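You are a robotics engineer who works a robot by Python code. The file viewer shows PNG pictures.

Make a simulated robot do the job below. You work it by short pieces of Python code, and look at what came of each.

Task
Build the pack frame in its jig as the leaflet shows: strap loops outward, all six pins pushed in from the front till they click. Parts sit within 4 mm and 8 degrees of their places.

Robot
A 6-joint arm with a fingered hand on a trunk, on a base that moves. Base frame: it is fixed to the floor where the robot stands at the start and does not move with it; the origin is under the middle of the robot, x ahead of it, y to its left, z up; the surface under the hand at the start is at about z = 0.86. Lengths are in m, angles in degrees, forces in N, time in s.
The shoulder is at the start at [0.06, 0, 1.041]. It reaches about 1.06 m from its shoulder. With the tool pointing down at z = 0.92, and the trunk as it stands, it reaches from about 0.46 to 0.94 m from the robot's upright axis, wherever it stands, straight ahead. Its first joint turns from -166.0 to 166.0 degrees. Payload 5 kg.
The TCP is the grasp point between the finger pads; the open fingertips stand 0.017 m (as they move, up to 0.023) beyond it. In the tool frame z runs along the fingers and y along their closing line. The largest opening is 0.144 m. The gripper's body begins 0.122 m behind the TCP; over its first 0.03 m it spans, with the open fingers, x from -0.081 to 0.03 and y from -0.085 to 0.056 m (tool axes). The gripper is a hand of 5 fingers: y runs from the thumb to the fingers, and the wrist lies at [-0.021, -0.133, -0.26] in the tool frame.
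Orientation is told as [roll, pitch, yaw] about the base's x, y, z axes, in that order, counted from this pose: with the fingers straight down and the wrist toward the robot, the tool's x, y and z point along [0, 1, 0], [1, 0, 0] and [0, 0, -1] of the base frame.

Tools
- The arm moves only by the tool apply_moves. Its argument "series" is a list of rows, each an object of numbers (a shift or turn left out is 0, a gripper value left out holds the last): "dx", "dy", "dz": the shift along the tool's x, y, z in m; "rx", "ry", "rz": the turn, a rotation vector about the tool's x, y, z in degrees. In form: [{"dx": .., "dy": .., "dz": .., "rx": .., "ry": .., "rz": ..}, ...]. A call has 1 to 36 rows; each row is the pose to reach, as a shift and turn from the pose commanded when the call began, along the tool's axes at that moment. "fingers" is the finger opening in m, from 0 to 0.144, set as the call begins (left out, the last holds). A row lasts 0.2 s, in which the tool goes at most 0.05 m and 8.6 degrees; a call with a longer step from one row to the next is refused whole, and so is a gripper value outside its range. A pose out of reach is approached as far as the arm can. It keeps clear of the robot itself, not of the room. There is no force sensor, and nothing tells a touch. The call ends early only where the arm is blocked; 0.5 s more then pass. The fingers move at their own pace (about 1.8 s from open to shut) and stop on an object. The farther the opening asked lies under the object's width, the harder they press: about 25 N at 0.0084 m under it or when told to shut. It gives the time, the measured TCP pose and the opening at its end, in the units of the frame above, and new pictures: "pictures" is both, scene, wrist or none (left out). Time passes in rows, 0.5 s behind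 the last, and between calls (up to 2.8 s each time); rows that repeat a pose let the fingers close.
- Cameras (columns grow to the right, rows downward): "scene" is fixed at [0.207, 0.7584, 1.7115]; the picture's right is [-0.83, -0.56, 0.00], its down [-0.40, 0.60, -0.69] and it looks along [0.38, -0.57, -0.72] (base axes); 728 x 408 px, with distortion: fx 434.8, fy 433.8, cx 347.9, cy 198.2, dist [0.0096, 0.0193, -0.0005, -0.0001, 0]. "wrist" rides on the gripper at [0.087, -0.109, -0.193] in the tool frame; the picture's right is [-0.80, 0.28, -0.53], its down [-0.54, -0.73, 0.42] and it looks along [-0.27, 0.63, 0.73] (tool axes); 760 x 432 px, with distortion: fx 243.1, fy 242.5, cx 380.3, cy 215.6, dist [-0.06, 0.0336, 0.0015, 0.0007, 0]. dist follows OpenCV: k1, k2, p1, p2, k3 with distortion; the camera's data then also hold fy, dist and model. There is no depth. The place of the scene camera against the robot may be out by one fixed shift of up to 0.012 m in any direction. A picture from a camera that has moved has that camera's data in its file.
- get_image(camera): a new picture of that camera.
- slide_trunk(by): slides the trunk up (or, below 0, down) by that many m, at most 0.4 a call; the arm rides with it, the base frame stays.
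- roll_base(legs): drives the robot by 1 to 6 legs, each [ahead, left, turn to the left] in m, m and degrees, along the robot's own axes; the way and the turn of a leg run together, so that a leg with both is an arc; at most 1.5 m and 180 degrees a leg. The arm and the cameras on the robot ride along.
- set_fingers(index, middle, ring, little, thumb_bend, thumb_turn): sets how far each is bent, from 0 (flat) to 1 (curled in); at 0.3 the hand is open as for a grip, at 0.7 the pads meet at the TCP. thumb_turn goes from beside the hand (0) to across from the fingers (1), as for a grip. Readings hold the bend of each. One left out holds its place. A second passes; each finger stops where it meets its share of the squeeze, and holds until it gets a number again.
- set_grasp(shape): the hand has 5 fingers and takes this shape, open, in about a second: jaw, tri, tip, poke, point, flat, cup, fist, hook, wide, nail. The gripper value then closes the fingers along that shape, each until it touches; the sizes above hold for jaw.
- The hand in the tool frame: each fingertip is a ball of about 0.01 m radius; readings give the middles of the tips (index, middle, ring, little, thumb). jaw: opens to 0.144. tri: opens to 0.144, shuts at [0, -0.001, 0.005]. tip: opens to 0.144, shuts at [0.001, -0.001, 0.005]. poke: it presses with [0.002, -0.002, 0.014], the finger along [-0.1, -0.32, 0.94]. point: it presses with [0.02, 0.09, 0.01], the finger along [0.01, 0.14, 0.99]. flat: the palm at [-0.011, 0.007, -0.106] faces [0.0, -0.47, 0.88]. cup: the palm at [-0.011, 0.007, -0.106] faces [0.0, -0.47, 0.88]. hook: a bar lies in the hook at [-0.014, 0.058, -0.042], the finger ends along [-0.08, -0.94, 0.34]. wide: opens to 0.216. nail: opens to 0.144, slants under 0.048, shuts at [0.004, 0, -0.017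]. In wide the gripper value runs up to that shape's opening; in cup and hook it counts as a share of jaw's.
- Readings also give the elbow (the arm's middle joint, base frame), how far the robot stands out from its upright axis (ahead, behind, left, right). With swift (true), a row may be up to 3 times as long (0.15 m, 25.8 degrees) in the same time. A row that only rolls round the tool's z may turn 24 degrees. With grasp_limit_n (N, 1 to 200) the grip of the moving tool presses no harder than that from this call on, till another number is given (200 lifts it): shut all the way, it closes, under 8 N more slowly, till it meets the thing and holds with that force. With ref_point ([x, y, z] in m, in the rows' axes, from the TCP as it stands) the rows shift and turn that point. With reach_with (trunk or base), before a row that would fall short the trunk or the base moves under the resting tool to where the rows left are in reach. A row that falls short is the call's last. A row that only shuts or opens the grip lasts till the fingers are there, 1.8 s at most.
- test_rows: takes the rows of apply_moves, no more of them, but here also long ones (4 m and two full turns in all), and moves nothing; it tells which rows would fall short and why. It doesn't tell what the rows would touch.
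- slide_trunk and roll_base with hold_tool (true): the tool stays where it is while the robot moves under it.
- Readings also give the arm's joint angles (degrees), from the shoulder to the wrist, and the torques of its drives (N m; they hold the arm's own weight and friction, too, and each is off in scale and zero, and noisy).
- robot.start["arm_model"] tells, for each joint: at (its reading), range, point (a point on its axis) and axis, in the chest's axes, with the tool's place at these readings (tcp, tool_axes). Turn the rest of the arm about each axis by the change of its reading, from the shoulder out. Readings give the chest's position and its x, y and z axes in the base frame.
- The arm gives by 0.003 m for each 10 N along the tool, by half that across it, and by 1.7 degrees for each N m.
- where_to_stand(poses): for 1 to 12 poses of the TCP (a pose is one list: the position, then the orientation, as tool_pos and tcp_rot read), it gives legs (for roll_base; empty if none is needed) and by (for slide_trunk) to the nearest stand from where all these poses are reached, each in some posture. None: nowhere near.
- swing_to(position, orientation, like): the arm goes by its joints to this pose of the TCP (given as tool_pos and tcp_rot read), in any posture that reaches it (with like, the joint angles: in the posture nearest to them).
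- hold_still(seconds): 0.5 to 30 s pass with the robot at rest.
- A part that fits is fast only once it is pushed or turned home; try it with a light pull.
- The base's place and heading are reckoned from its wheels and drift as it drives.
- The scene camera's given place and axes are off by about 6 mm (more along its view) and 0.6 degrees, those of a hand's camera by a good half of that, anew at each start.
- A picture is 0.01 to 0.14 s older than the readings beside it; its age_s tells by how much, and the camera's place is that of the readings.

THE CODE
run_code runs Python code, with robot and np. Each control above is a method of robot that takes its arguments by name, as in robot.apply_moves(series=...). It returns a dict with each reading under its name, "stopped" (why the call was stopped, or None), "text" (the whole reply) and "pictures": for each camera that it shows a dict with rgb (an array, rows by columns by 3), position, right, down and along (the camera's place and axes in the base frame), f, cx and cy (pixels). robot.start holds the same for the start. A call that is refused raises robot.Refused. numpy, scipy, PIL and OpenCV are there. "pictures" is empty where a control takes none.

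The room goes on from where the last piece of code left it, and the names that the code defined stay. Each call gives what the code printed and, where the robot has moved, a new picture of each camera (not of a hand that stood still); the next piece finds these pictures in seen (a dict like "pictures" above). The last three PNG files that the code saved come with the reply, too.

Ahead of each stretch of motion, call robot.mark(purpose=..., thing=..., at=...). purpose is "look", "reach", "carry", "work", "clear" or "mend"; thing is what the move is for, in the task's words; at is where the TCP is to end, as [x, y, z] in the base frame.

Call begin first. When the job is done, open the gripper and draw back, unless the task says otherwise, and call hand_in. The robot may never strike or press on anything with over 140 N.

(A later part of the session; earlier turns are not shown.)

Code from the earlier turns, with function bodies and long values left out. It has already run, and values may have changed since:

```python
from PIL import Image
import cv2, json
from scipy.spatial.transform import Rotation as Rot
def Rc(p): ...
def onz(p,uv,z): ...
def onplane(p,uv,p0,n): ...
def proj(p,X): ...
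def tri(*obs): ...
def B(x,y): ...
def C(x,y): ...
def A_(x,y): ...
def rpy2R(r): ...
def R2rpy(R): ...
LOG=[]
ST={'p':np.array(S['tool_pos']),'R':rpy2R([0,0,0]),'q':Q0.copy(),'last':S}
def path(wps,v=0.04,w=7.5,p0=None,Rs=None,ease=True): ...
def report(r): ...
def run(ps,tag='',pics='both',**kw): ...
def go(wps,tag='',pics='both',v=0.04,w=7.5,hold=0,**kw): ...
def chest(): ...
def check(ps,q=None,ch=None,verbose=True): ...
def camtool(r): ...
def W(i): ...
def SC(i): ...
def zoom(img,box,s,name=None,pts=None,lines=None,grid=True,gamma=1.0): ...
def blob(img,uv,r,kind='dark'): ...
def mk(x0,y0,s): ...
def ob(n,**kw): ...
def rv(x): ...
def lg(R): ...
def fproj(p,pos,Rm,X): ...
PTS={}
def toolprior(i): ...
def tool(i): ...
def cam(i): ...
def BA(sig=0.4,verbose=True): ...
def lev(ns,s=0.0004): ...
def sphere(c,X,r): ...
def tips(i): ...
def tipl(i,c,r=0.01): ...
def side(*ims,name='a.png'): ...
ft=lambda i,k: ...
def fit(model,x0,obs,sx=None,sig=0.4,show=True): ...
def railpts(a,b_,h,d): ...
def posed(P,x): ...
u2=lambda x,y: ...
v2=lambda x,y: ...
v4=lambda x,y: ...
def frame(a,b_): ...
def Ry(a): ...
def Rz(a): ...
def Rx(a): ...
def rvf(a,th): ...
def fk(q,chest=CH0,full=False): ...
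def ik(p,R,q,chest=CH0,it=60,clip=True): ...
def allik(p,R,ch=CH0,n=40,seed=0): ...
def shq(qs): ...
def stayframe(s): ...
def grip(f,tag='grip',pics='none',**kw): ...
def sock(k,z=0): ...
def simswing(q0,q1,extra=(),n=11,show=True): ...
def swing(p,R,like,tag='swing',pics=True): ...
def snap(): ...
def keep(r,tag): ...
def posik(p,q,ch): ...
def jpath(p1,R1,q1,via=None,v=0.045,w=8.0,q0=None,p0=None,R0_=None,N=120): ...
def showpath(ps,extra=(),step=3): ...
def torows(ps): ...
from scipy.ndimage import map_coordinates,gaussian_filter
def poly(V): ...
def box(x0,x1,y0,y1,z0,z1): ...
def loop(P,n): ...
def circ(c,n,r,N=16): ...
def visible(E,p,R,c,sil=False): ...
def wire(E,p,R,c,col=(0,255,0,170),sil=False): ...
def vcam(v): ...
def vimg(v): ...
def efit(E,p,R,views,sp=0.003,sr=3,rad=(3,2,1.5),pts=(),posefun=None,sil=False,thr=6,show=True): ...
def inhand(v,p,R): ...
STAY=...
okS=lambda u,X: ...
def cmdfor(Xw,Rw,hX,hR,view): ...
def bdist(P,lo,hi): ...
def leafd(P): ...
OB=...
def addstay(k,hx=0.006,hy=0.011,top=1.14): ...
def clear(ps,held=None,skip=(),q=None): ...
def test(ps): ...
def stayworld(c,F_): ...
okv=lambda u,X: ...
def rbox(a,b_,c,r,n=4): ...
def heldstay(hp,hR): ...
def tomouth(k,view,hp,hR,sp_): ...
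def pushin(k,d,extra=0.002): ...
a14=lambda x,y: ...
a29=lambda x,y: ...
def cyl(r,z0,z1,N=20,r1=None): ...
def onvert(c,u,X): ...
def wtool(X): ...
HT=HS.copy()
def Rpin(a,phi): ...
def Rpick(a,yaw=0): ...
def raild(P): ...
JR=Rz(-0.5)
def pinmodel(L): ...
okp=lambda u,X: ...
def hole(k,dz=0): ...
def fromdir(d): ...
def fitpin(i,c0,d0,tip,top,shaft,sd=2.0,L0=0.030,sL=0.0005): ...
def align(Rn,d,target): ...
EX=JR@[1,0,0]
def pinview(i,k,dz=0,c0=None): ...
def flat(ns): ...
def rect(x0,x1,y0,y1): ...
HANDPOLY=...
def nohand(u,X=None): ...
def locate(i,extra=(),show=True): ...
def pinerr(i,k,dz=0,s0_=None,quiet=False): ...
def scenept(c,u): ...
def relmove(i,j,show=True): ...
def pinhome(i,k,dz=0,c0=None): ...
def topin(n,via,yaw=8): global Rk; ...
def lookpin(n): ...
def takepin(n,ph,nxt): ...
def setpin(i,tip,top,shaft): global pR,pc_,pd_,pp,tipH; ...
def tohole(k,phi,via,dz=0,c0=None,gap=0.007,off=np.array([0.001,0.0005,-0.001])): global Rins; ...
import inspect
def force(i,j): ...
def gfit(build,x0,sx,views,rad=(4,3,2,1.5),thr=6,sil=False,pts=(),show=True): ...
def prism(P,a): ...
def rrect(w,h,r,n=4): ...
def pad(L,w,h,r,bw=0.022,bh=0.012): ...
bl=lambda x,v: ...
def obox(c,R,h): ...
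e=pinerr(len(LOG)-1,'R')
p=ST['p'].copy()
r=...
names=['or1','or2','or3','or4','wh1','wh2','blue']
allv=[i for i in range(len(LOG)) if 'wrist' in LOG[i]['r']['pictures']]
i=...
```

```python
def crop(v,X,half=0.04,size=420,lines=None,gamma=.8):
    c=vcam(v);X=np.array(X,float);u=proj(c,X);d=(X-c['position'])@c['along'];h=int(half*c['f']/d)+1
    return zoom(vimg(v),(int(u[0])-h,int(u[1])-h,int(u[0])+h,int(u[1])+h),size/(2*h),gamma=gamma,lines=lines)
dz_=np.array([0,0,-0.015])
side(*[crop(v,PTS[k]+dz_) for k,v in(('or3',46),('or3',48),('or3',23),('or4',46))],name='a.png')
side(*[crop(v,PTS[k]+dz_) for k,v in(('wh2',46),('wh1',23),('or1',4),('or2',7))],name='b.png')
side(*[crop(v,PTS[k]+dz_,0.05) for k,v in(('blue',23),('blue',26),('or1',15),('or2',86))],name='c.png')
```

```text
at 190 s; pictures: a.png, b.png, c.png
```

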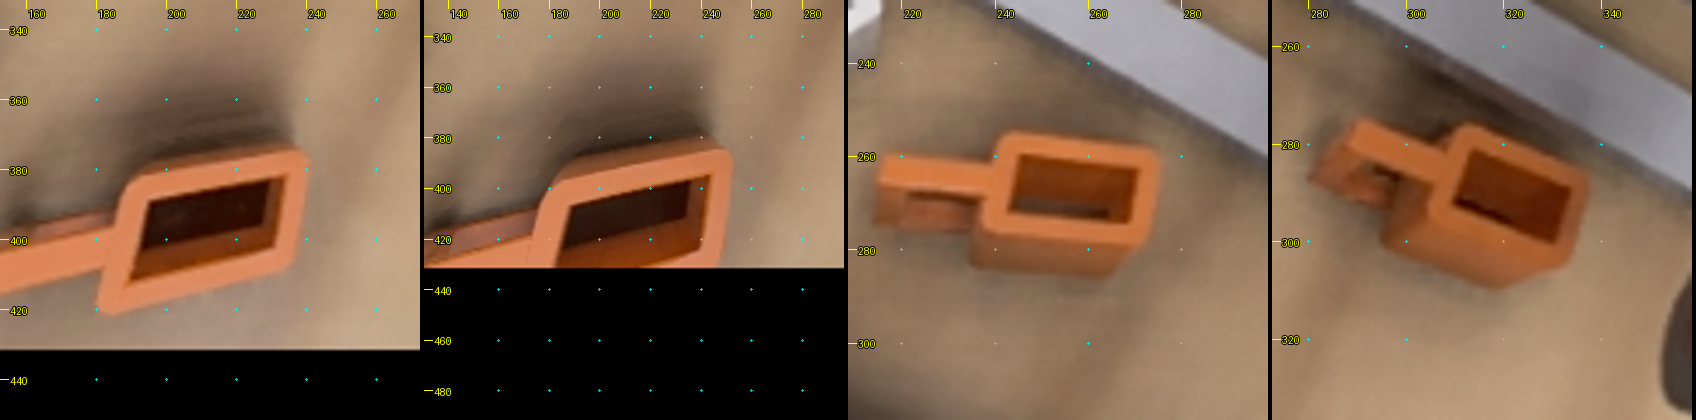

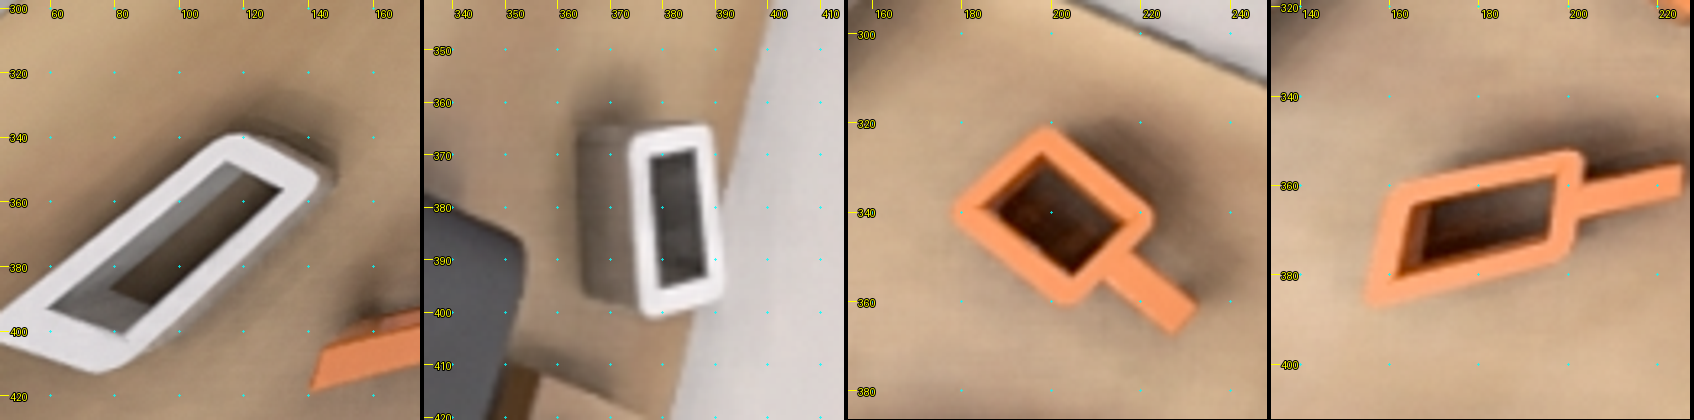

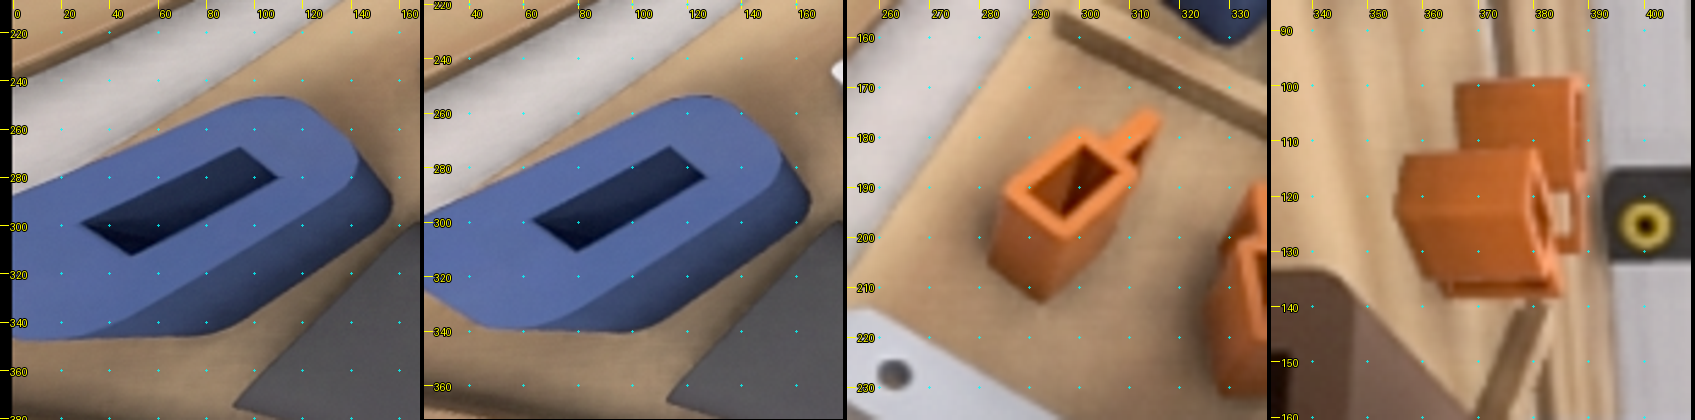

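```python
PZ=np.array([[0,1,0],[0,0,1],[1,0,0.]])  # prism (a,y,z)->(y,z,a)
def boxE(x0,x1,y0,y1,z0,z1):
    E=[];lo=np.array([x0,y0,z0]);hi=np.array([x1,y1,z1]);I=np.eye(3)
    for a in range(3):
        b_,c=(a+1)%3,(a+2)%3
        for sb in(0,1):
            for sc in(0,1):
                p=lo.copy();p[b_]=(lo,hi)[sb][b_];p[c]=(lo,hi)[sc][c];q=p.copy();q[a]=hi[a];E.append((p,q,[I[b_]*(2*sb-1),I[c]*(2*sc-1)]))
    return E
def sleeve(t,w,H,r,bt=0.012,bw=0.022,ll=None,lt=0.006):
    E=[(PZ@a-[0,0,H/2],PZ@b_-[0,0,H/2],[PZ@n for n in ns]) for a,b_,ns in prism(rrect(t,w,r,3 if r<0.005 else 4),H/2)]
    E+=loop([[bt/2*a,bw/2*b_,0] for a,b_ in((1,1),(1,-1),(-1,-1),(-1,1))],[0,0,1])
    if ll: E+=[e for e in boxE(-lt/2,lt/2,w/2,w/2+ll,-H,0) if max(e[0][1],e[1][1])>w/2+1e-6 and (e[0][2]>-1e-6 or e[1][2]>-1e-6)]
    return E
TZ=0.8664
def bsl(kind):
    def f(x,v): return sleeve(x[3],x[4],x[5],x[6],x[7],x[8],x[9] if kind=='o' else None),np.array([x[0],x[1],TZ+x[5]]),Rz(x[2])
    return f
SL={};VV={'or1':[4,7,15,2,95,'S74'],'or2':[7,15,2,95,86,'S74'],'or3':[46,23,25,26,95,'S74'],'or4':[46,25,23,26,95,'S74'],'wh1':[23,25,26,1,95,'S74'],'wh2':[46,25,23,26,'S74'],'blue':[23,25,26,95,'S74']}
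Y0={'or1':180,'or2':-150,'or3':-65,'or4':-90,'wh1':-30,'wh2':0,'blue':0}
for k in names:
    P=PTS[k];kind='o' if k[0]=='o' else 'w'
    x0=[P[0],P[1],Y0[k]]+([0.032,0.048,0.062,0.009] if k=='blue' else [0.018,0.028,P[2]-TZ,0.0025])+[0.012,0.022,0.018]
    best=None
    # coarse yaw by the bore edges in the first view
    v=VV[k][0];img=gaussian_filter(vimg(v).astype(float).mean(2),0.7);gm=np.hypot(*np.gradient(img));sc=[]
    for yw in np.arange(-60,61,3)+Y0[k]:
        E=bsl(kind)([x0[0],x0[1],yw]+x0[3:],v);L=np.concatenate([w_[0] for w_ in wire(*E,vcam(v),sil=True)]);sc.append((map_coordinates(gm,[L[:,1],L[:,0]],order=1).mean(),yw))
    x0[2]=max(sc)[1];print(k,x0[2])
    SL[k]=gfit(bsl(kind),x0,[.002,.002,4,.001,.001,.002,.001,.001,.001,.003],[(v,nohand if not isinstance(v,str) else None) for v in VV[k]],sil=True,rad=(3,2,1.5))
def show(k,vs): return [crop(v,PTS[k]+dz_,0.045,lines=wire(*bsl('o' if k[0]=='o' else 'w')(SL[k],v),vcam(v),sil=True)) for v in vs]
side(*show('or1',[15]),*show('or2',[7]),*show('or3',[23]),*show('or4',[46]),name='a.png')
side(*show('wh1',[23]),*show('wh2',[23]),*show('blue',[26]),*show('or4',[95]),name='b.png')
```

```text
or1 165
gfit [(4, 77, 0.18), (7, 59, 0.25), (15, 56, 0.13), (2, 39, 0.16), (95, 23, 0.4), ('S74', 12, 0.52)] 
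  x [  0.8095  -0.0558 165.627    0.0189   0.0287   0.0338   0.0029   0.0108   0.0209   0.017 ] sd [0.0001 0.0001 0.2674 0.0002 0.0003 0.0002 0.0004 0.0002 0.0002 0.0003]
or2 -150
gfit [(7, 90, 0.1), (15, 53, 0.16), (2, 52, 0.18), (95, 27, 0.22), (86, 42, 0.35), ('S74', 12, 0.24)] 
  x [   0.7544   -0.0555 -149.9082    0.019     0.0288    0.0335    0.0028    0.0111    0.0212    0.0167] sd [0.0001 0.0001 0.2693 0.0002 0.0002 0.0002 0.0004 0.0002 0.0002 0.0004]
or3 -59
gfit [(46, 96, 0.21), (23, 72, 0.35), (25, 83, 0.34), (26, 61, 0.66), (95, 16, 0.7), ('S74', 18, 0.49)] 
  x [  0.7382  -0.2396 -65.2516   0.0184   0.0284   0.0365   0.0027   0.0111   0.0208   0.0168] sd [0.0001 0.     0.2993 0.0002 0.0002 0.0002 0.0003 0.0001 0.0002 0.0001]
or4 -87
gfit [(46, 67, 0.21), (25, 63, 0.16), (23, 58, 0.2), (26, 51, 0.28), (95, 29, 0.48), ('S74', 19, 0.21)] 
  x [  0.6982  -0.3293 -86.0115   0.0185   0.0287   0.0325   0.0026   0.0109   0.021    0.0174] sd [0.0001 0.0001 0.374  0.0003 0.0003 0.0003 0.0004 0.0002 0.0003 0.0002]
wh1 30
gfit [(23, 57, 0.13), (25, 67, 0.2), (26, 52, 0.21), (1, 38, 0.24), (95, 18, 0.45), ('S74', 10, 0.47)] 
  x [ 0.5767 -0.2104 29.1488  0.0182  0.0283  0.0232  0.0025  0.0107  0.0211  0.018 ] sd [0.0001 0.0001 0.5784 0.0002 0.0003 0.0002 0.0004 0.0002 0.0003 0.003 ]
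wh2 -3
gfit [(46, 122, 0.14), (25, 70, 0.38), (23, 52, 0.76), (26, 40, 0.89), ('S74', 12, 0.81)] 
  x [  0.7987  -0.2413 -10.3651   0.0149   0.0265   0.0294   0.0004   0.0146   0.0225   0.018 ] sd [0.0001 0.0001 0.3009 0.0001 0.0001 0.0003 0.0004 0.0001 0.0002 0.003 ]
blue -12
gfit [(23, 168, 0.13), (25, 192, 0.15), (26, 106, 0.35), (95, 39, 0.26), ('S74', 24, 0.16)] 
  x [  0.8065  -0.1749 -12.5347   0.032    0.0488   0.0601   0.0093   0.0111   0.0218   0.018 ] sd [0.0001 0.     0.1535 0.0001 0.0001 0.0002 0.0002 0.0001 0.0001 0.003 ]
at 190 s; pictures: a.png, b.png
```

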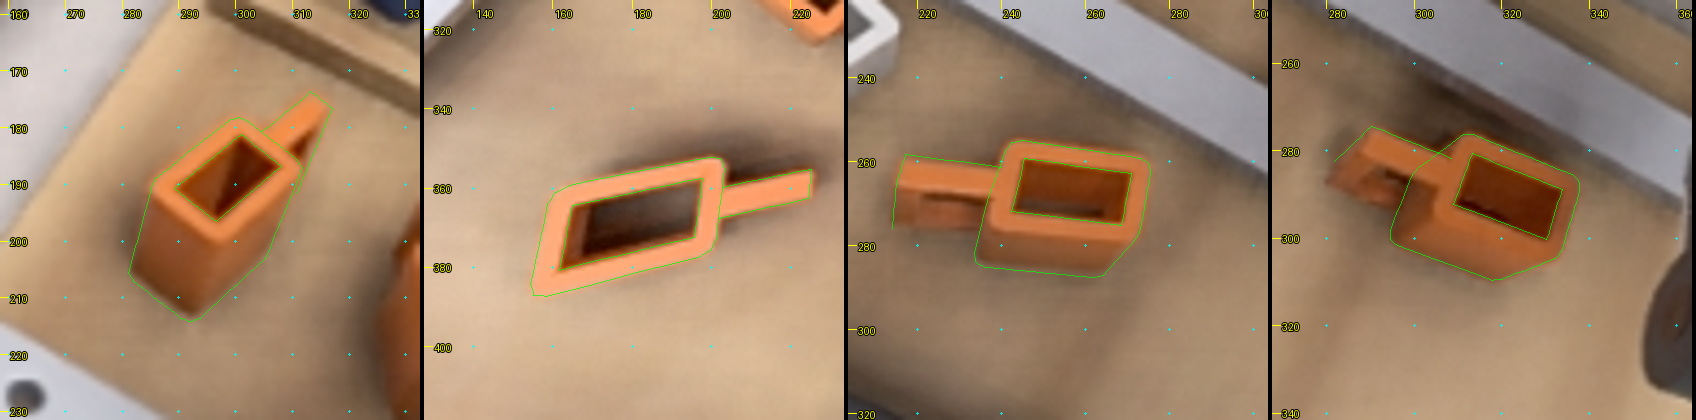

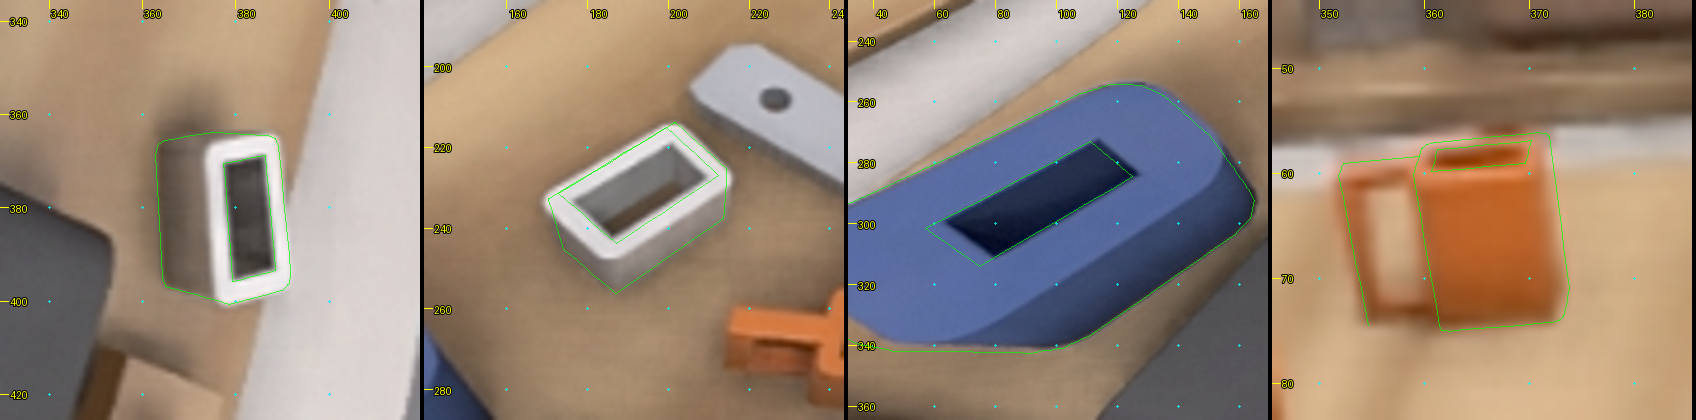

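```python
fx=[1e-5]*7
SZ={'o':[0.0186,0.0286,0.033,0.0027,0.011,0.021,0.017],'w':[0.0184,0.0284,0.023,0.0026,0.011,0.021,0.017],'b':[0.032,0.0484,0.061,0.0092,0.011,0.021,0.017]}
SL['wh2']=gfit(bsl('w'),[0.7995,-0.241,-10]+SZ['w'],[.002,.002,4]+fx,[(v,nohand if not isinstance(v,str) else None) for v in VV['wh2']],sil=True,rad=(3,2,1.5))
HH={'o':0.032,'w':0.022,'b':0.060}
def smodel(k):
    s=SZ[k[0]];return sleeve(s[0],s[1],HH[k[0]],s[3],s[4],s[5],s[6] if k[0]=='o' else None)
def stop(k): return np.array([SL[k][0],SL[k][1],TZ+0.0008+HH[k[0]]])
def addsl(k):
    s=SZ[k[0]];H=HH[k[0]];R=Rz(SL[k][2]);f1=obox(stop(k)-[0,0,H/2],R,[s[0]/2,s[1]/2,H/2])
    if k[0]=='o':
        f2=obox(stop(k)-[0,0,H/2]+R@[0,0.023,0],R,[0.003,0.009,H/2]);OB[k]=lambda P:np.minimum(f1(P),f2(P))
    else: OB[k]=f1
for k in names: addsl(k)
OB['pins']=lambda P:bdist(P,[0.566,-0.172,0.86],[0.582,-0.036,0.897])
OB['rig']=lambda P:bdist(P,[0.52,-1.2,0.86],[1.0,-0.425,0.93])
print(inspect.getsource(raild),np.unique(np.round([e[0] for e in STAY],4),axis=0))
CL=np.array([0.06,0.997,0.04]);CL/=np.linalg.norm(CL);PC=np.array([0.001,-0.0005,0.0048])
def Rsl(yaw,a=28): return Rz(yaw)@align(Rx(a)@rpy2R([0,0,0]),CL,np.array([1.,0,0]))
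def dist(p,R,skip=(),H=None):
    H=HT if H is None else H;P=p+H[:,:3]@R.T;o={}
    for n,f in OB.items():
        if n in skip:continue
        d=f(P)-H[:,3]
        if d.min()<0.03:o[n]=(round(float(d.min()*1e3)),int(d.argmin()))
    return o
def Hopen(f): return np.r_[[[0.0015,f/2+0.0095,0.0055,0.0098],[0,-f/2-0.0105,0.004,0.0105],[0.003,f/2+0.018,-0.01,0.011],[0.006,f/2+0.024,-0.028,0.013],[0,-f/2-0.024,-0.025,0.014],[0.001,f/2+0.007,0.016,0.004],[0,-f/2-0.007,0.016,0.004]],HT[[1,4,5,6,7,8,9,10,11,12,13,14,15,16,18,19,20,21,22,23]]]
for k,yaws in dict(or4=[0],or3=[0],or1=[-180],or2=[180],wh1=[0,-180],wh2=[0,-180],blue=[0,-180]).items():
    for dy in yaws:
        R=Rsl(SL[k][2]+dy);p=stop(k)-[0,0,0.010]-R@PC
        print(k,round(SL[k][2]+dy),dist(p,R,(k,'tray'),Hopen(SZ[k[0]][0]+0.014)),shq(allik(p,R,chest(),n=10)))
for k in 'LR':
    for z in(0.955,1.17):
        R=Rsl(-0.5);p=np.r_[sock(k)[:2],z]-R@PC;print(k,z,dist(p,R,(),Hopen(0.03)),shq(allik(p,R,chest(),n=10)))
```

```text
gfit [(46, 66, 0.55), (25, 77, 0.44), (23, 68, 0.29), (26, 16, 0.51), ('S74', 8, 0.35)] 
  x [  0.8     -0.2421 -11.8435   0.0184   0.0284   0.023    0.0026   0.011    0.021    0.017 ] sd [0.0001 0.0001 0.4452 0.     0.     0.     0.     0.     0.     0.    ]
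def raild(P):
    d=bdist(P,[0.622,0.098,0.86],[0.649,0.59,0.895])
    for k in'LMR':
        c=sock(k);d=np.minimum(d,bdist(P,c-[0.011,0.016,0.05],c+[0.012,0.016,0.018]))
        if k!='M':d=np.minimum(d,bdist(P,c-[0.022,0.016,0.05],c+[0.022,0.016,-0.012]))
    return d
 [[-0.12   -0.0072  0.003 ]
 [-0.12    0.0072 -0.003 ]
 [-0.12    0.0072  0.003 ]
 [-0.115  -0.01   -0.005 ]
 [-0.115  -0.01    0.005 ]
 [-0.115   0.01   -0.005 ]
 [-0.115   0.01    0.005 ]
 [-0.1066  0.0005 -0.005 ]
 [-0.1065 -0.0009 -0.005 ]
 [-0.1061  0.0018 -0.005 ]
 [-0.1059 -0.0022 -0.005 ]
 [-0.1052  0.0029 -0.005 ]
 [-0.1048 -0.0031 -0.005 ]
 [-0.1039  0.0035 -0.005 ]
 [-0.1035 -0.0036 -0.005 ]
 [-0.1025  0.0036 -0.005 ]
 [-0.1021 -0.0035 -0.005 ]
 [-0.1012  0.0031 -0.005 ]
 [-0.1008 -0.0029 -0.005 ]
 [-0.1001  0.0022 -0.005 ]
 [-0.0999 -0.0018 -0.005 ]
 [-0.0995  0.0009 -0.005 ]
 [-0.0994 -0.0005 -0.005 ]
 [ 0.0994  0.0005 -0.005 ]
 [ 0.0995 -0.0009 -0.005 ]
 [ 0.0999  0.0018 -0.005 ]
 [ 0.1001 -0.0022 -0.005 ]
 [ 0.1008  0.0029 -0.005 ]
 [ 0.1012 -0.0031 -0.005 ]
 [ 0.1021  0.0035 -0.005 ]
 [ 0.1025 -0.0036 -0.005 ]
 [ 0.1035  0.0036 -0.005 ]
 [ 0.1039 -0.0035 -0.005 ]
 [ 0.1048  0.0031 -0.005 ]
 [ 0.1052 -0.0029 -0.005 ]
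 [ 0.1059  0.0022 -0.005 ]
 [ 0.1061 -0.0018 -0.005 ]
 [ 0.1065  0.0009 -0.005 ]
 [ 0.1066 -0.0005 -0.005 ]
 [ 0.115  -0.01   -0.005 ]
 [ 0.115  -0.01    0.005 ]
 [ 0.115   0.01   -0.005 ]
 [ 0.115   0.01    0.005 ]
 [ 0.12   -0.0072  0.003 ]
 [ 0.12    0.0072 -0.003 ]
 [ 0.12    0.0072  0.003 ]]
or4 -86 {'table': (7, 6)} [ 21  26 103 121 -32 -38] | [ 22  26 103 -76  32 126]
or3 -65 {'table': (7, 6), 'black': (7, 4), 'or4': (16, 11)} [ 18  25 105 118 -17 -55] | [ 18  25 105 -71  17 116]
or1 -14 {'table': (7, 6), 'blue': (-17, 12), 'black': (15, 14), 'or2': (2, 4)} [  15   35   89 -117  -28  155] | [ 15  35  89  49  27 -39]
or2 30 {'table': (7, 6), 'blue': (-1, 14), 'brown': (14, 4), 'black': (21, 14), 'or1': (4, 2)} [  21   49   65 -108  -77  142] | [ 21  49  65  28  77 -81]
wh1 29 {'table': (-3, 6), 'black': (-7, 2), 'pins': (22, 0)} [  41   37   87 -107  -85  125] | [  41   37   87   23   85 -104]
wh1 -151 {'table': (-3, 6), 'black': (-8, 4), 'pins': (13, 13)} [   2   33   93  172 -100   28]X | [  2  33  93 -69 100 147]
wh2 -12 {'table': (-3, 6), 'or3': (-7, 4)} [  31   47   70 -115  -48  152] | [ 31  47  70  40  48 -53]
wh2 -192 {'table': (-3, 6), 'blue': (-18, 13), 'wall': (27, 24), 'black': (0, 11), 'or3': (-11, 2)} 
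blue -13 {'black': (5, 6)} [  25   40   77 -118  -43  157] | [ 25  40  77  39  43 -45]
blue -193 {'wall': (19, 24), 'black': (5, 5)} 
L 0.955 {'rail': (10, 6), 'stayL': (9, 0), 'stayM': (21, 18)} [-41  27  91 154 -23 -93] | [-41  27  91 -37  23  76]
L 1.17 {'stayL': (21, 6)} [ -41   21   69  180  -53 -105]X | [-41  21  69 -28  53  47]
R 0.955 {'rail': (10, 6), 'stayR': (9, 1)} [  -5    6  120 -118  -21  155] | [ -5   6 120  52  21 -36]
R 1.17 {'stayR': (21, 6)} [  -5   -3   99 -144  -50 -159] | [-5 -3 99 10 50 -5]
at 190 s; pictures: none, as the robot has not moved
```

```python
OB['tray']=lambda P:bdist(P,[0.54,-0.39,0.8],[0.86,0.085,0.8664])
OB['ribs']=lambda P:np.minimum(bdist(P,[0.73,0.008,0.8],[0.84,0.022,0.877]),bdist(P,[0.73,-0.127,0.8],[0.84,-0.113,0.877]))
OB['table']=lambda P:np.minimum(bdist(P,[0.52,-1.5,0.5],[1.1,0.75,0.861]),bdist(P,[0.555,0.085,0.5],[0.71,0.61,0.869]))
def branch(p,R,sign=1):
    return [q for q in allik(p,R,chest(),n=14) if q[5]*sign>0][0]
def plan(lead,pre,R,via,tail,sign=1,w=8.0,v=0.045):
    """lead rows, a joint-wise curve to pre, tail rows"""
    p0,R0=(lead[-1] if lead else (ST['p'],ST['R']));q0=check(lead,verbose=False)[0][-1] if lead else ST['q']
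    ps,qq=jpath(pre,R,branch(pre,R,sign),via=via,w=w,v=v,q0=q0,p0=p0,R0_=R0)
    return list(lead)+ps+list(tail)
def slpose(k,dy=0,a=28,dep=0.010):
    R=Rsl(SL[k][2]+dy,a);return stop(k)-[0,0,dep]-R@PC,R
HS=Hopen(0.033)
gp,Rg=slpose('or4');p=ST['p'];UP=np.array([0,0,1.])
lead=[(p-EX*d,ST['R']) for d in(0.006,0.018,0.034)]
ps=plan(lead,gp+0.045*UP,Rg,[[0.53,0.17,1.0],[0.62,-0.2,1.06],gp+[0,0,0.12]],[(gp+UP*d,Rg) for d in(0.027,0.013,0.004,0)])
qs=clear(ps[2:],q=check(ps[:2],verbose=False)[0][-1]);test(ps);print(len(ps))
```

```text
rows 20 ikerr 0.0 qend [ 22.  26.   0. 103. -76.  32. 126.] maxstep 7.0 clear(d,row,sphere) {'table': (0.014, 19, 6), 'rail': (0.021, 0, 6), 'tray': (0.008, 19, 6), 'stayR': (0.038, 0, 6), 'or3': (0.046, 19, 4), 'or4': (0.007, 19, 1), 'rig': (0.037, 19, 10)}
every row is in reach
22
at 190 s; pictures: scene, wrist
```

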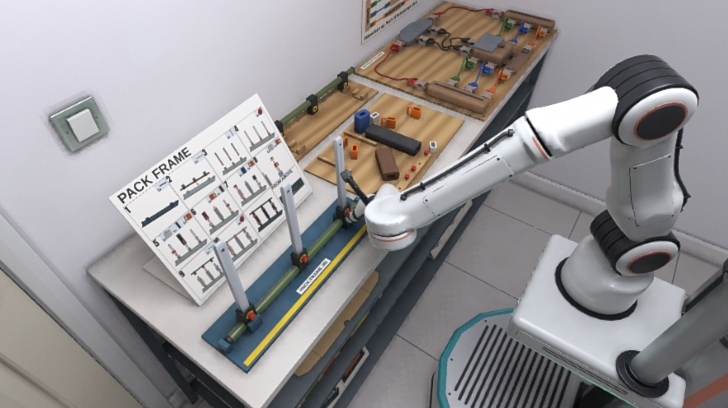

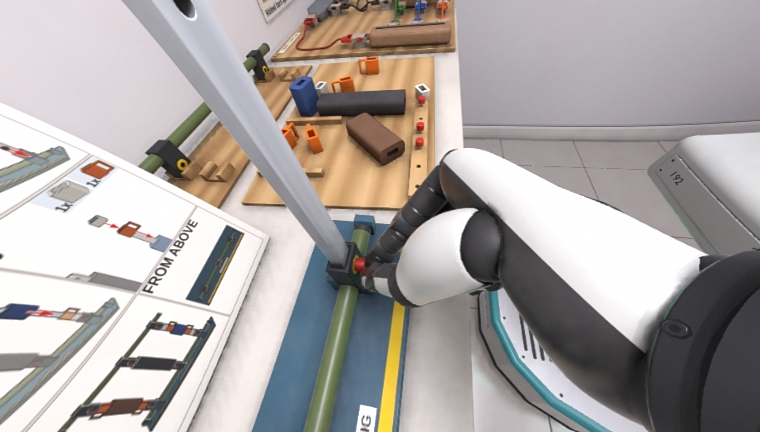

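```python
robot.mark(purpose='clear',thing='right lower pin',at=ps[2][0].tolist())
r=run(ps[:3],'offPR',pics='wrist');i0=len(LOG)-1
pinhome(i0,'R');Image.open('a.png').save('b.png')
robot.mark(purpose='reach',thing='orange strap loop',at=gp.tolist())
r=run(ps[3:],'atO4',pics='both',fingers=0.033)
def looksl(k,i,ok=None):
    t,R=tool(i);E=smodel(k)
    p_,R_=efit(E,stop(k),Rz(SL[k][2]),[(i,ok or (lambda u,X:X[2]>-0.001 and X[0]>-0.007))],sp=0.0012,sr=0.7,sil=True)
    print('pinch in sleeve frame mm',(R_.T@(t+R@PC-p_)*1e3).round(1))
    zoom(W(i)['rgb'],(320,215,430,315),9,'a.png',gamma=.8,lines=tipl(i,cam(i))+wire(E,p_,R_,cam(i),sil=True));return p_,R_
po,Ro=looksl('or4',len(LOG)-1)
```

```text
#98 t=191.5 stop=None pos=[0.5753, 0.1771, 0.9191] rot=[38.6, 7.9, -96.4] err_mm=[-0.8  0.9 -0.1] err_deg=[-0.03  0.01  0.05] open=0.0 q=[-40.8, 15.1, 0.0, 116.9, -73.7, 75.3, 163.1] tq=[0.76, -19.92, 0.77, -12.82, -1.94, 0.63, -0.29] chest=[0.0009, 0.0011, 1.0412]
tips from face mm [-43.9542   2.141   -1.0983]
#99 t=196.6 stop=None pos=[0.6952, -0.3306, 0.8922] rot=[28.2, -0.4, -90.3] err_mm=[ 0.2 -0.8 -0.8] err_deg=[ 0.01 -0.19 -0.17] open=0.0318 q=[21.6, 25.5, 0.0, 104.0, -75.9, 31.8, 126.2] tq=[-1.18, -28.3, 0.55, -15.65, -1.33, -0.13, -0.21] chest=[0.001, -0.0006, 1.0411]
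efit [(99, 43, 0.13)] d [1.1 0.4 0.3] [-0.15  0.02  0.09] sd [0.19 0.55 0.96] [0.68 0.65 0.53] []
pinch in sleeve frame mm [  1.6  -0.7 -10.5]
at 197 s; pictures: scene, wrist, b.png, a.png
```

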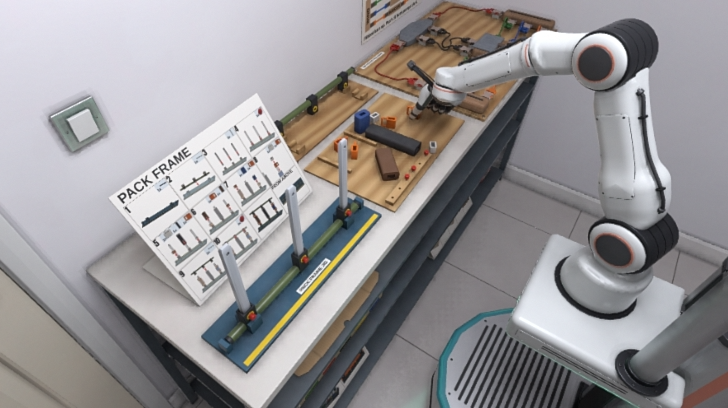

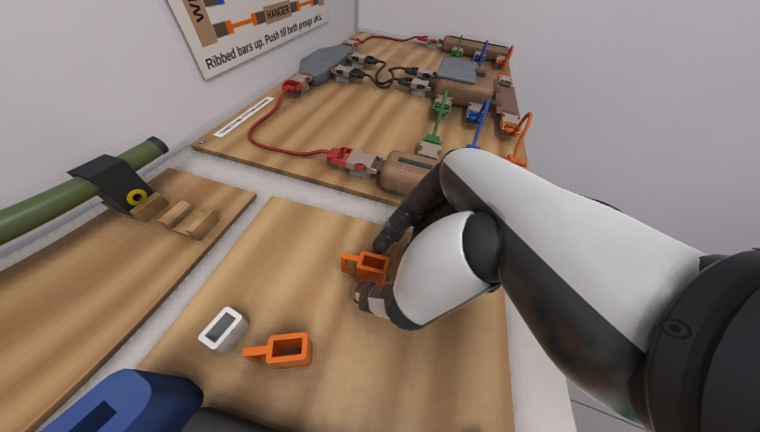

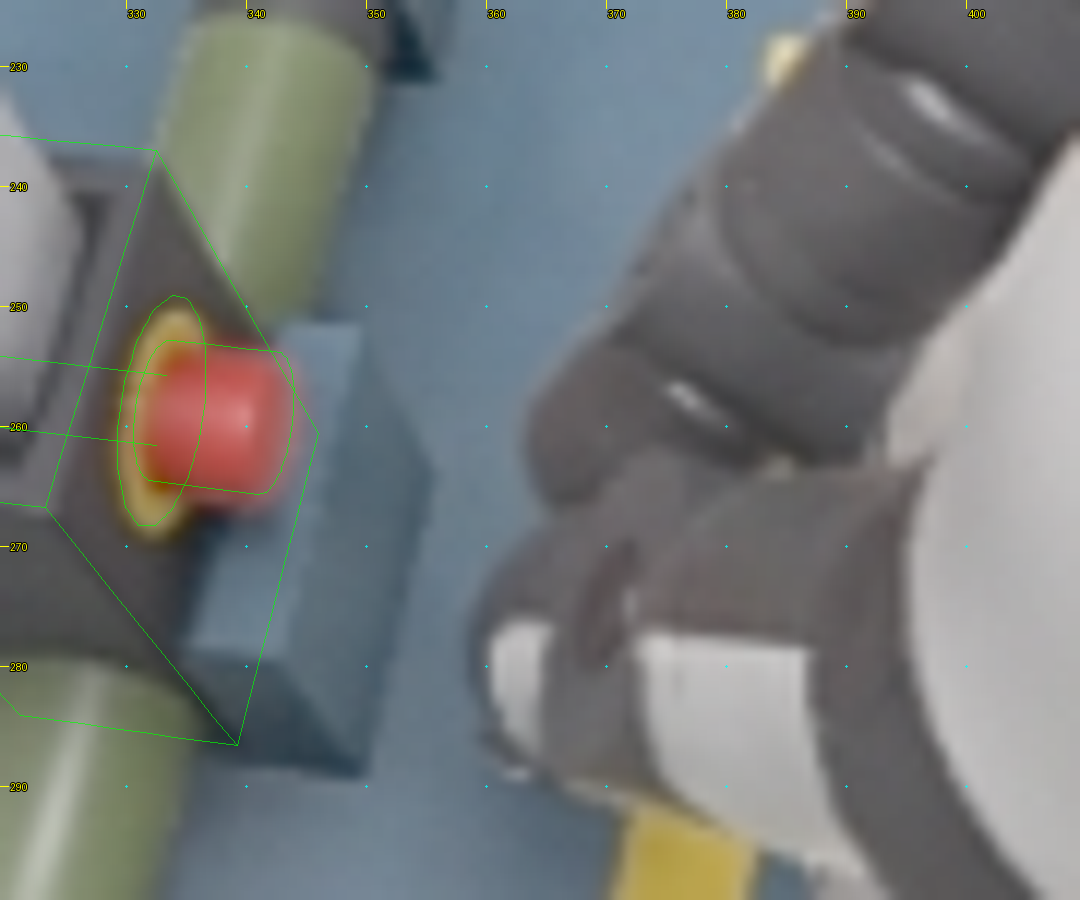

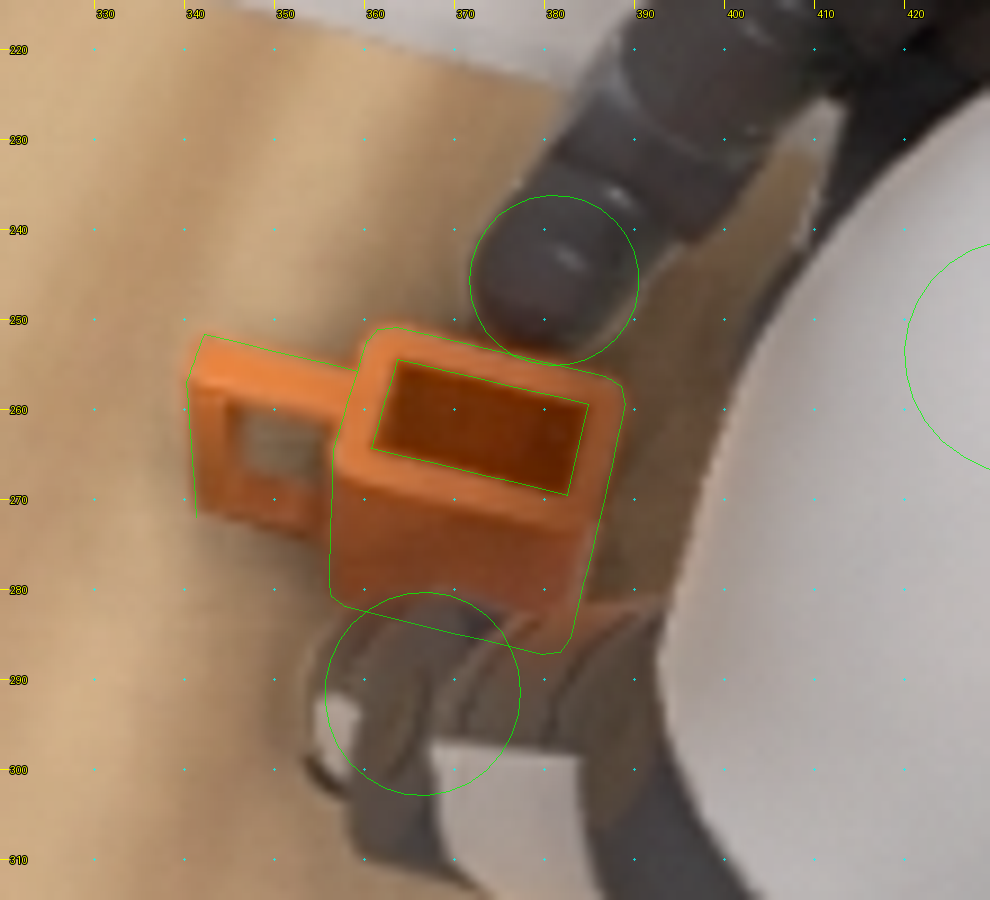

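```python
r=run([(ST['p'],ST['R'])]*4,'gripO4',pics='wrist',fingers=0.0,grasp_limit_n=12);print(r['fingertips'][0],r['fingertips'][4])
i=len(LOG)-1;po,Ro=looksl('or4',i)
```

```text
#100 t=198.7 stop=None pos=[0.6952, -0.3308, 0.8941] rot=[28.2, -0.4, -90.3] err_mm=[ 0.2 -1.   1.1] err_deg=[ 0.01 -0.19 -0.17] open=0.0162 q=[21.6, 25.5, 0.0, 103.9, -75.8, 31.8, 126.0] tq=[-0.29, -27.31, 0.41, -14.62, -1.36, -0.17, -0.19] chest=[0.001, -0.0006, 1.0411]
[0.0008, 0.0181, 0.0053] [-0.0005, -0.0161, 0.004]
efit [(100, 28, 0.13)] d [0.3 0.5 0.3] [-0.14 -0.03 -0.01] sd [0.21 0.56 0.96] [0.68 0.68 0.65] []
pinch in sleeve frame mm [ 2.1 -0.2 -8.6]
at 199 s; pictures: scene, wrist, a.png
```

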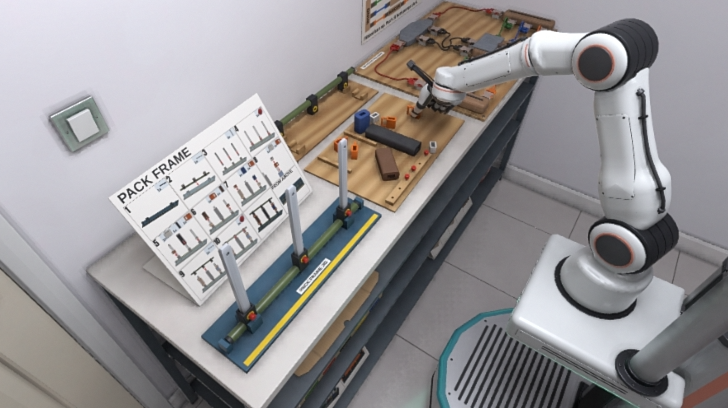

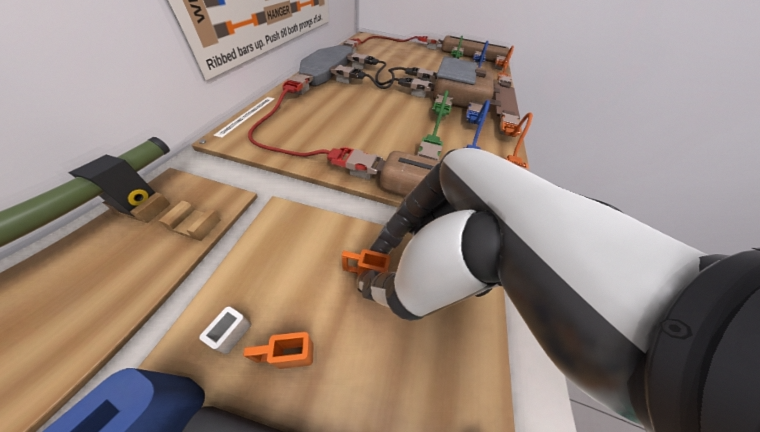

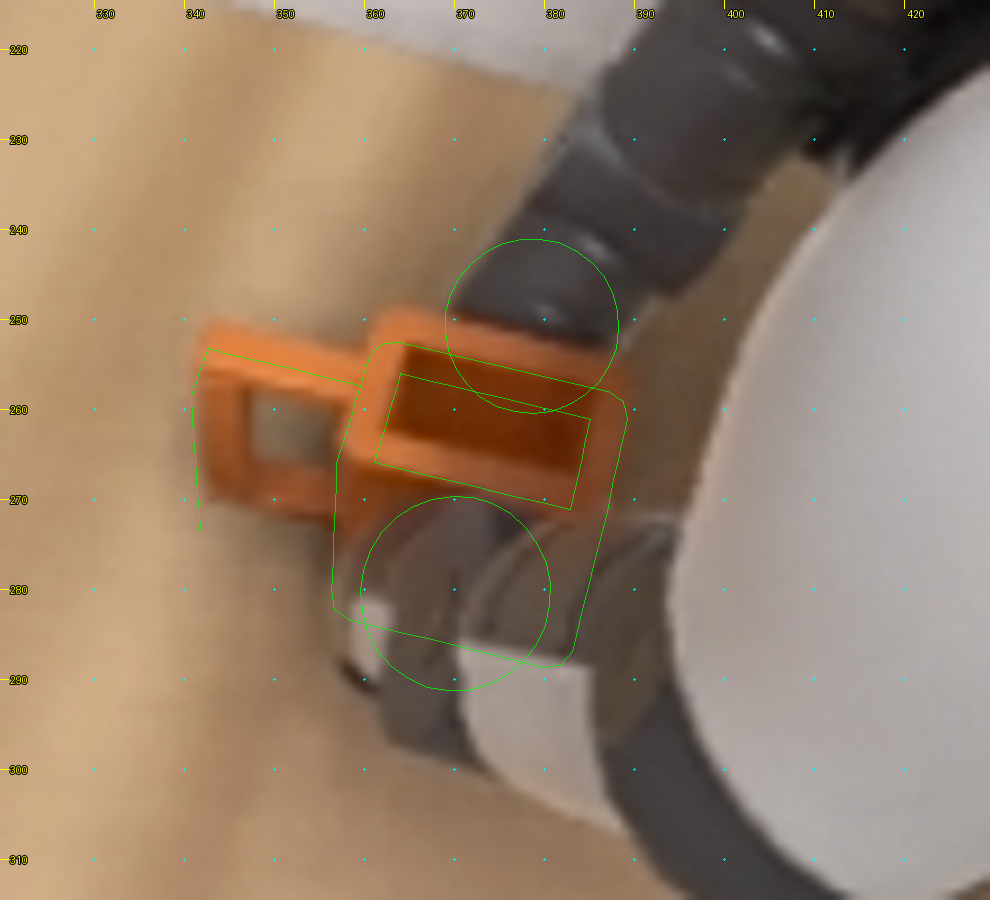

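```python
def borefind(k,i,hX,hR,rng=5):
    """image shift of the bore against the model, by dark inside / bright rim"""
    g=gaussian_filter(W(i)['rgb'].astype(float).mean(2),0.5);s=SZ[k[0]]
    def ring(a,b_): return wtool([hX+hR@[x,y,0] for x,y in [(a*sx,b_*t) for sx in(1,-1) for t in np.linspace(-1,1,9)]+[(a*t,b_*sy) for sy in(1,-1) for t in np.linspace(-1,1,5)]])
    A,B=ring(s[4]/2-0.0012,s[5]/2-0.0012),ring(s[4]/2+0.0014,s[5]/2+0.0014);f=lambda U,d:map_coordinates(g,[U[:,1]+d[1],U[:,0]+d[0]],order=1).mean()
    ds=[(a,b_) for a in np.arange(-rng,rng+.1,.25) for b_ in np.arange(-rng,rng+.1,.25)];sc=[f(B,d)-f(A,d) for d in ds];return np.array(ds[int(np.argmax(sc))])
THUMB=lambda u:np.hypot(u[0]-370,u[1]-282)<14.5 or (u[0]>370 and u[1]>270) or u[0]>392
def held(k,i,hX,hR,sv=None,sr=1.5,show=True):
    d=borefind(k,i,hX,hR);u=wtool(hX)[0];J=np.array([(wtool(hX+hR[:,a]*1e-3)[0]-u)/1e-3 for a in(0,1)]).T;hX=hX+hR[:,:2]@np.linalg.solve(J,d)
    V=[(i,lambda u,X:not THUMB(u))]+([(sv,None)] if sv else [])
    hX,hR=efit(smodel(k),hX,hR,V,sp=0.0007,sr=sr,rad=(1.5,1.5),posefun=inhand,sil=True,show=show)
    print('shift',d,'pinch in sleeve mm',(hR.T@(PC-hX)*1e3).round(1),'tilt vs nominal',np.degrees(Rot.from_matrix(Rsl(0)@hR).as_rotvec()).round(1));return hX,hR
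hR=Rsl(0).T;hX=PC+hR@[0,0,0.010]
hX,hR=held('or4',100,hX,hR)
t,R=tool(100);zoom(W(100)['rgb'],(320,225,410,305),11,'a.png',gamma=.8,lines=wire(smodel('or4'),t+R@hX,R@hR,cam(100),sil=True))
STOP=0.2224
def stip(k): return sock(k)+JR@[0,0,STOP]
def heldS(k,hX,hR):
    H=HH[k[0]];r=0.022 if k[0]=='b' else 0.014;o=[[*(hX+hR@[0,0,-H+r]),r+0.003],[*(hX+hR@[0,0,-r]),r+0.003]]
    if k[0]=='o':o+=[[*(hX+hR@[0,0.026,z]),0.008] for z in(-0.005,-0.027)]
    return o
del OB['or4'];HS=Hopen(0.0186)
Rw=JR@hR.T;end=stip('L')+JR@[0,-0.028,0.006+HH['o']]-Rw@hX;p=ST['p']
ps=plan([(p+UP*d,ST['R']) for d in(0.006,0.02,0.045)],end-JR@[0,0.02,-0.004],Rw,[p+[-0.02,0.02,0.25],[0.60,0.15,1.27],[0.63,0.38,1.2]],[(end-JR@[0,d,0],Rw) for d in(0.006,0)])
qs=clear(ps,heldS('or4',hX,hR));test(ps);print(stip('L'))
```

```text
efit [(100, 53, 0.16)] d [ 0.3  0.1 -0.1] [ 0.24  0.05 -0.98] sd [0.27 0.34 0.55] [1.08 0.82 0.9 ] []
shift [ 0.   -0.75] pinch in sleeve mm [ -0.9  -0.4 -10.2] tilt vs nominal [ 0.  -0.3  1. ]
rows 27 ikerr 0.0 qend [-40.  18.   0.  74. -27.  51.  47.] maxstep 6.0 clear(d,row,sphere) {'table': (0.009, 0, 27), 'tray': (0.004, 0, 27), 'stayL': (0.002, 25, 30), 'stayM': (0.031, 21, 27), 'stayR': (0.037, 16, 27), 'or3': (0.052, 0, 4), 'rig': (0.039, 0, 10)}
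every row is in reach
[0.6363 0.5136 1.139 ]
at 199 s; pictures: scene, wrist, a.png
```

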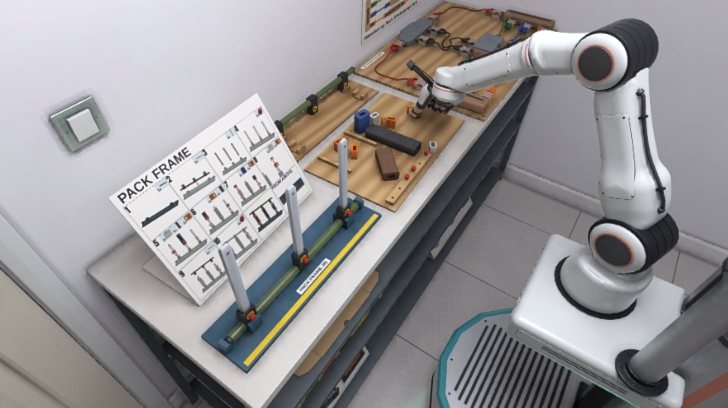

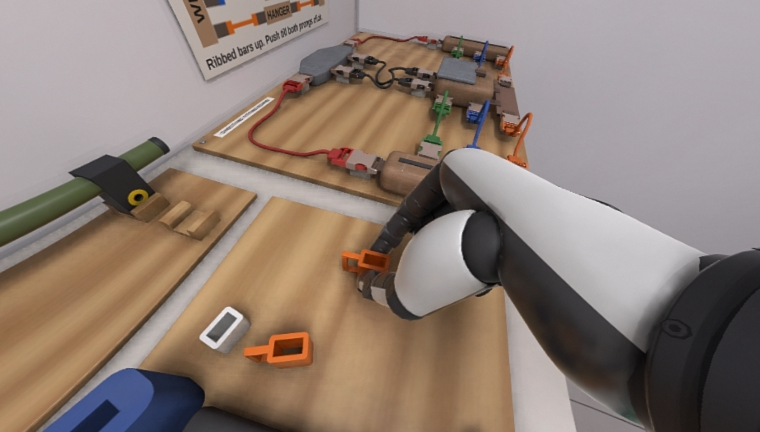

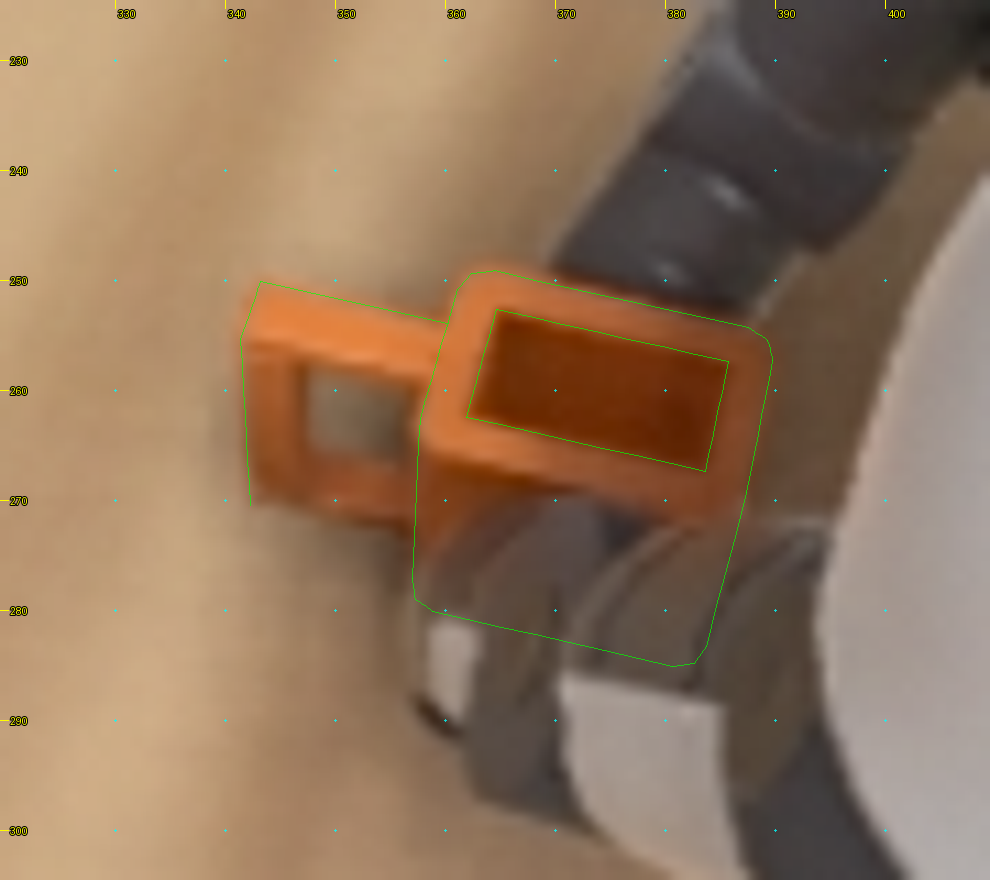

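```python
robot.mark(purpose='carry',thing='orange strap loop',at=end.tolist())
r=run(ps,'preO4',pics='both');i=len(LOG)-1
hX,hR=held('or4',i,hX,hR)
RST=JR@np.array([[0,0,1],[0,1,0],[-1,0,0.]])  # stay model: x down, z to the back
def stayp(k): return stip(k)-JR@[0,0,0.12]
def view2(k,i,st,hX,hR,ps_=None,Rs_=None,E=None,box_=(310,225,410,325)):
    t,R=tool(i);E=E or smodel(k);ps_=stayp(st) if ps_ is None else ps_;Rs_=RST if Rs_ is None else Rs_
    L=lambda c:wire(E,t+R@hX,R@hR,c,sil=True)+wire(STAY,ps_,Rs_,c,col=(255,0,255,170),sil=True)
    ims=[zoom(W(i)['rgb'],box_,9,gamma=.8,lines=L(cam(i)))]
    if 'scene' in LOG[i]['r']['pictures']:
        u=proj(cam('S'),stip(st)).astype(int);ims.append(zoom(SC(i)['rgb'],(u[0]-30,u[1]-35,u[0]+30,u[1]+25),15,gamma=.9,lines=L(cam('S'))))
    side(*ims)
view2('or4',i,'L',hX,hR)
```

```text
#101 t=205.3 stop=None pos=[0.6331, 0.4816, 1.171] rot=[27.7, 0.0, -5.6] err_mm=[-2.2 -0.5  0.5] err_deg=[-0.25  0.19 -0.  ] open=0.016 q=[-39.7, 17.2, 0.0, 74.6, -27.2, 52.0, 46.9] tq=[-0.08, -27.19, 0.91, -18.44, -0.85, -2.41, -0.25] chest=[0.0005, 0.0008, 1.0407]
efit [(101, 53, 0.11)] d [ 0.2  0.  -0.1] [-0.54  0.03  0.18] sd [0.26 0.34 0.54] [1.07 0.85 0.88] []
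shift [0. 0.] pinch in sleeve mm [ -1.   -0.5 -10.4] tilt vs nominal [ 0.  -0.6  0.6]
at 205 s; pictures: scene, wrist, a.png
```

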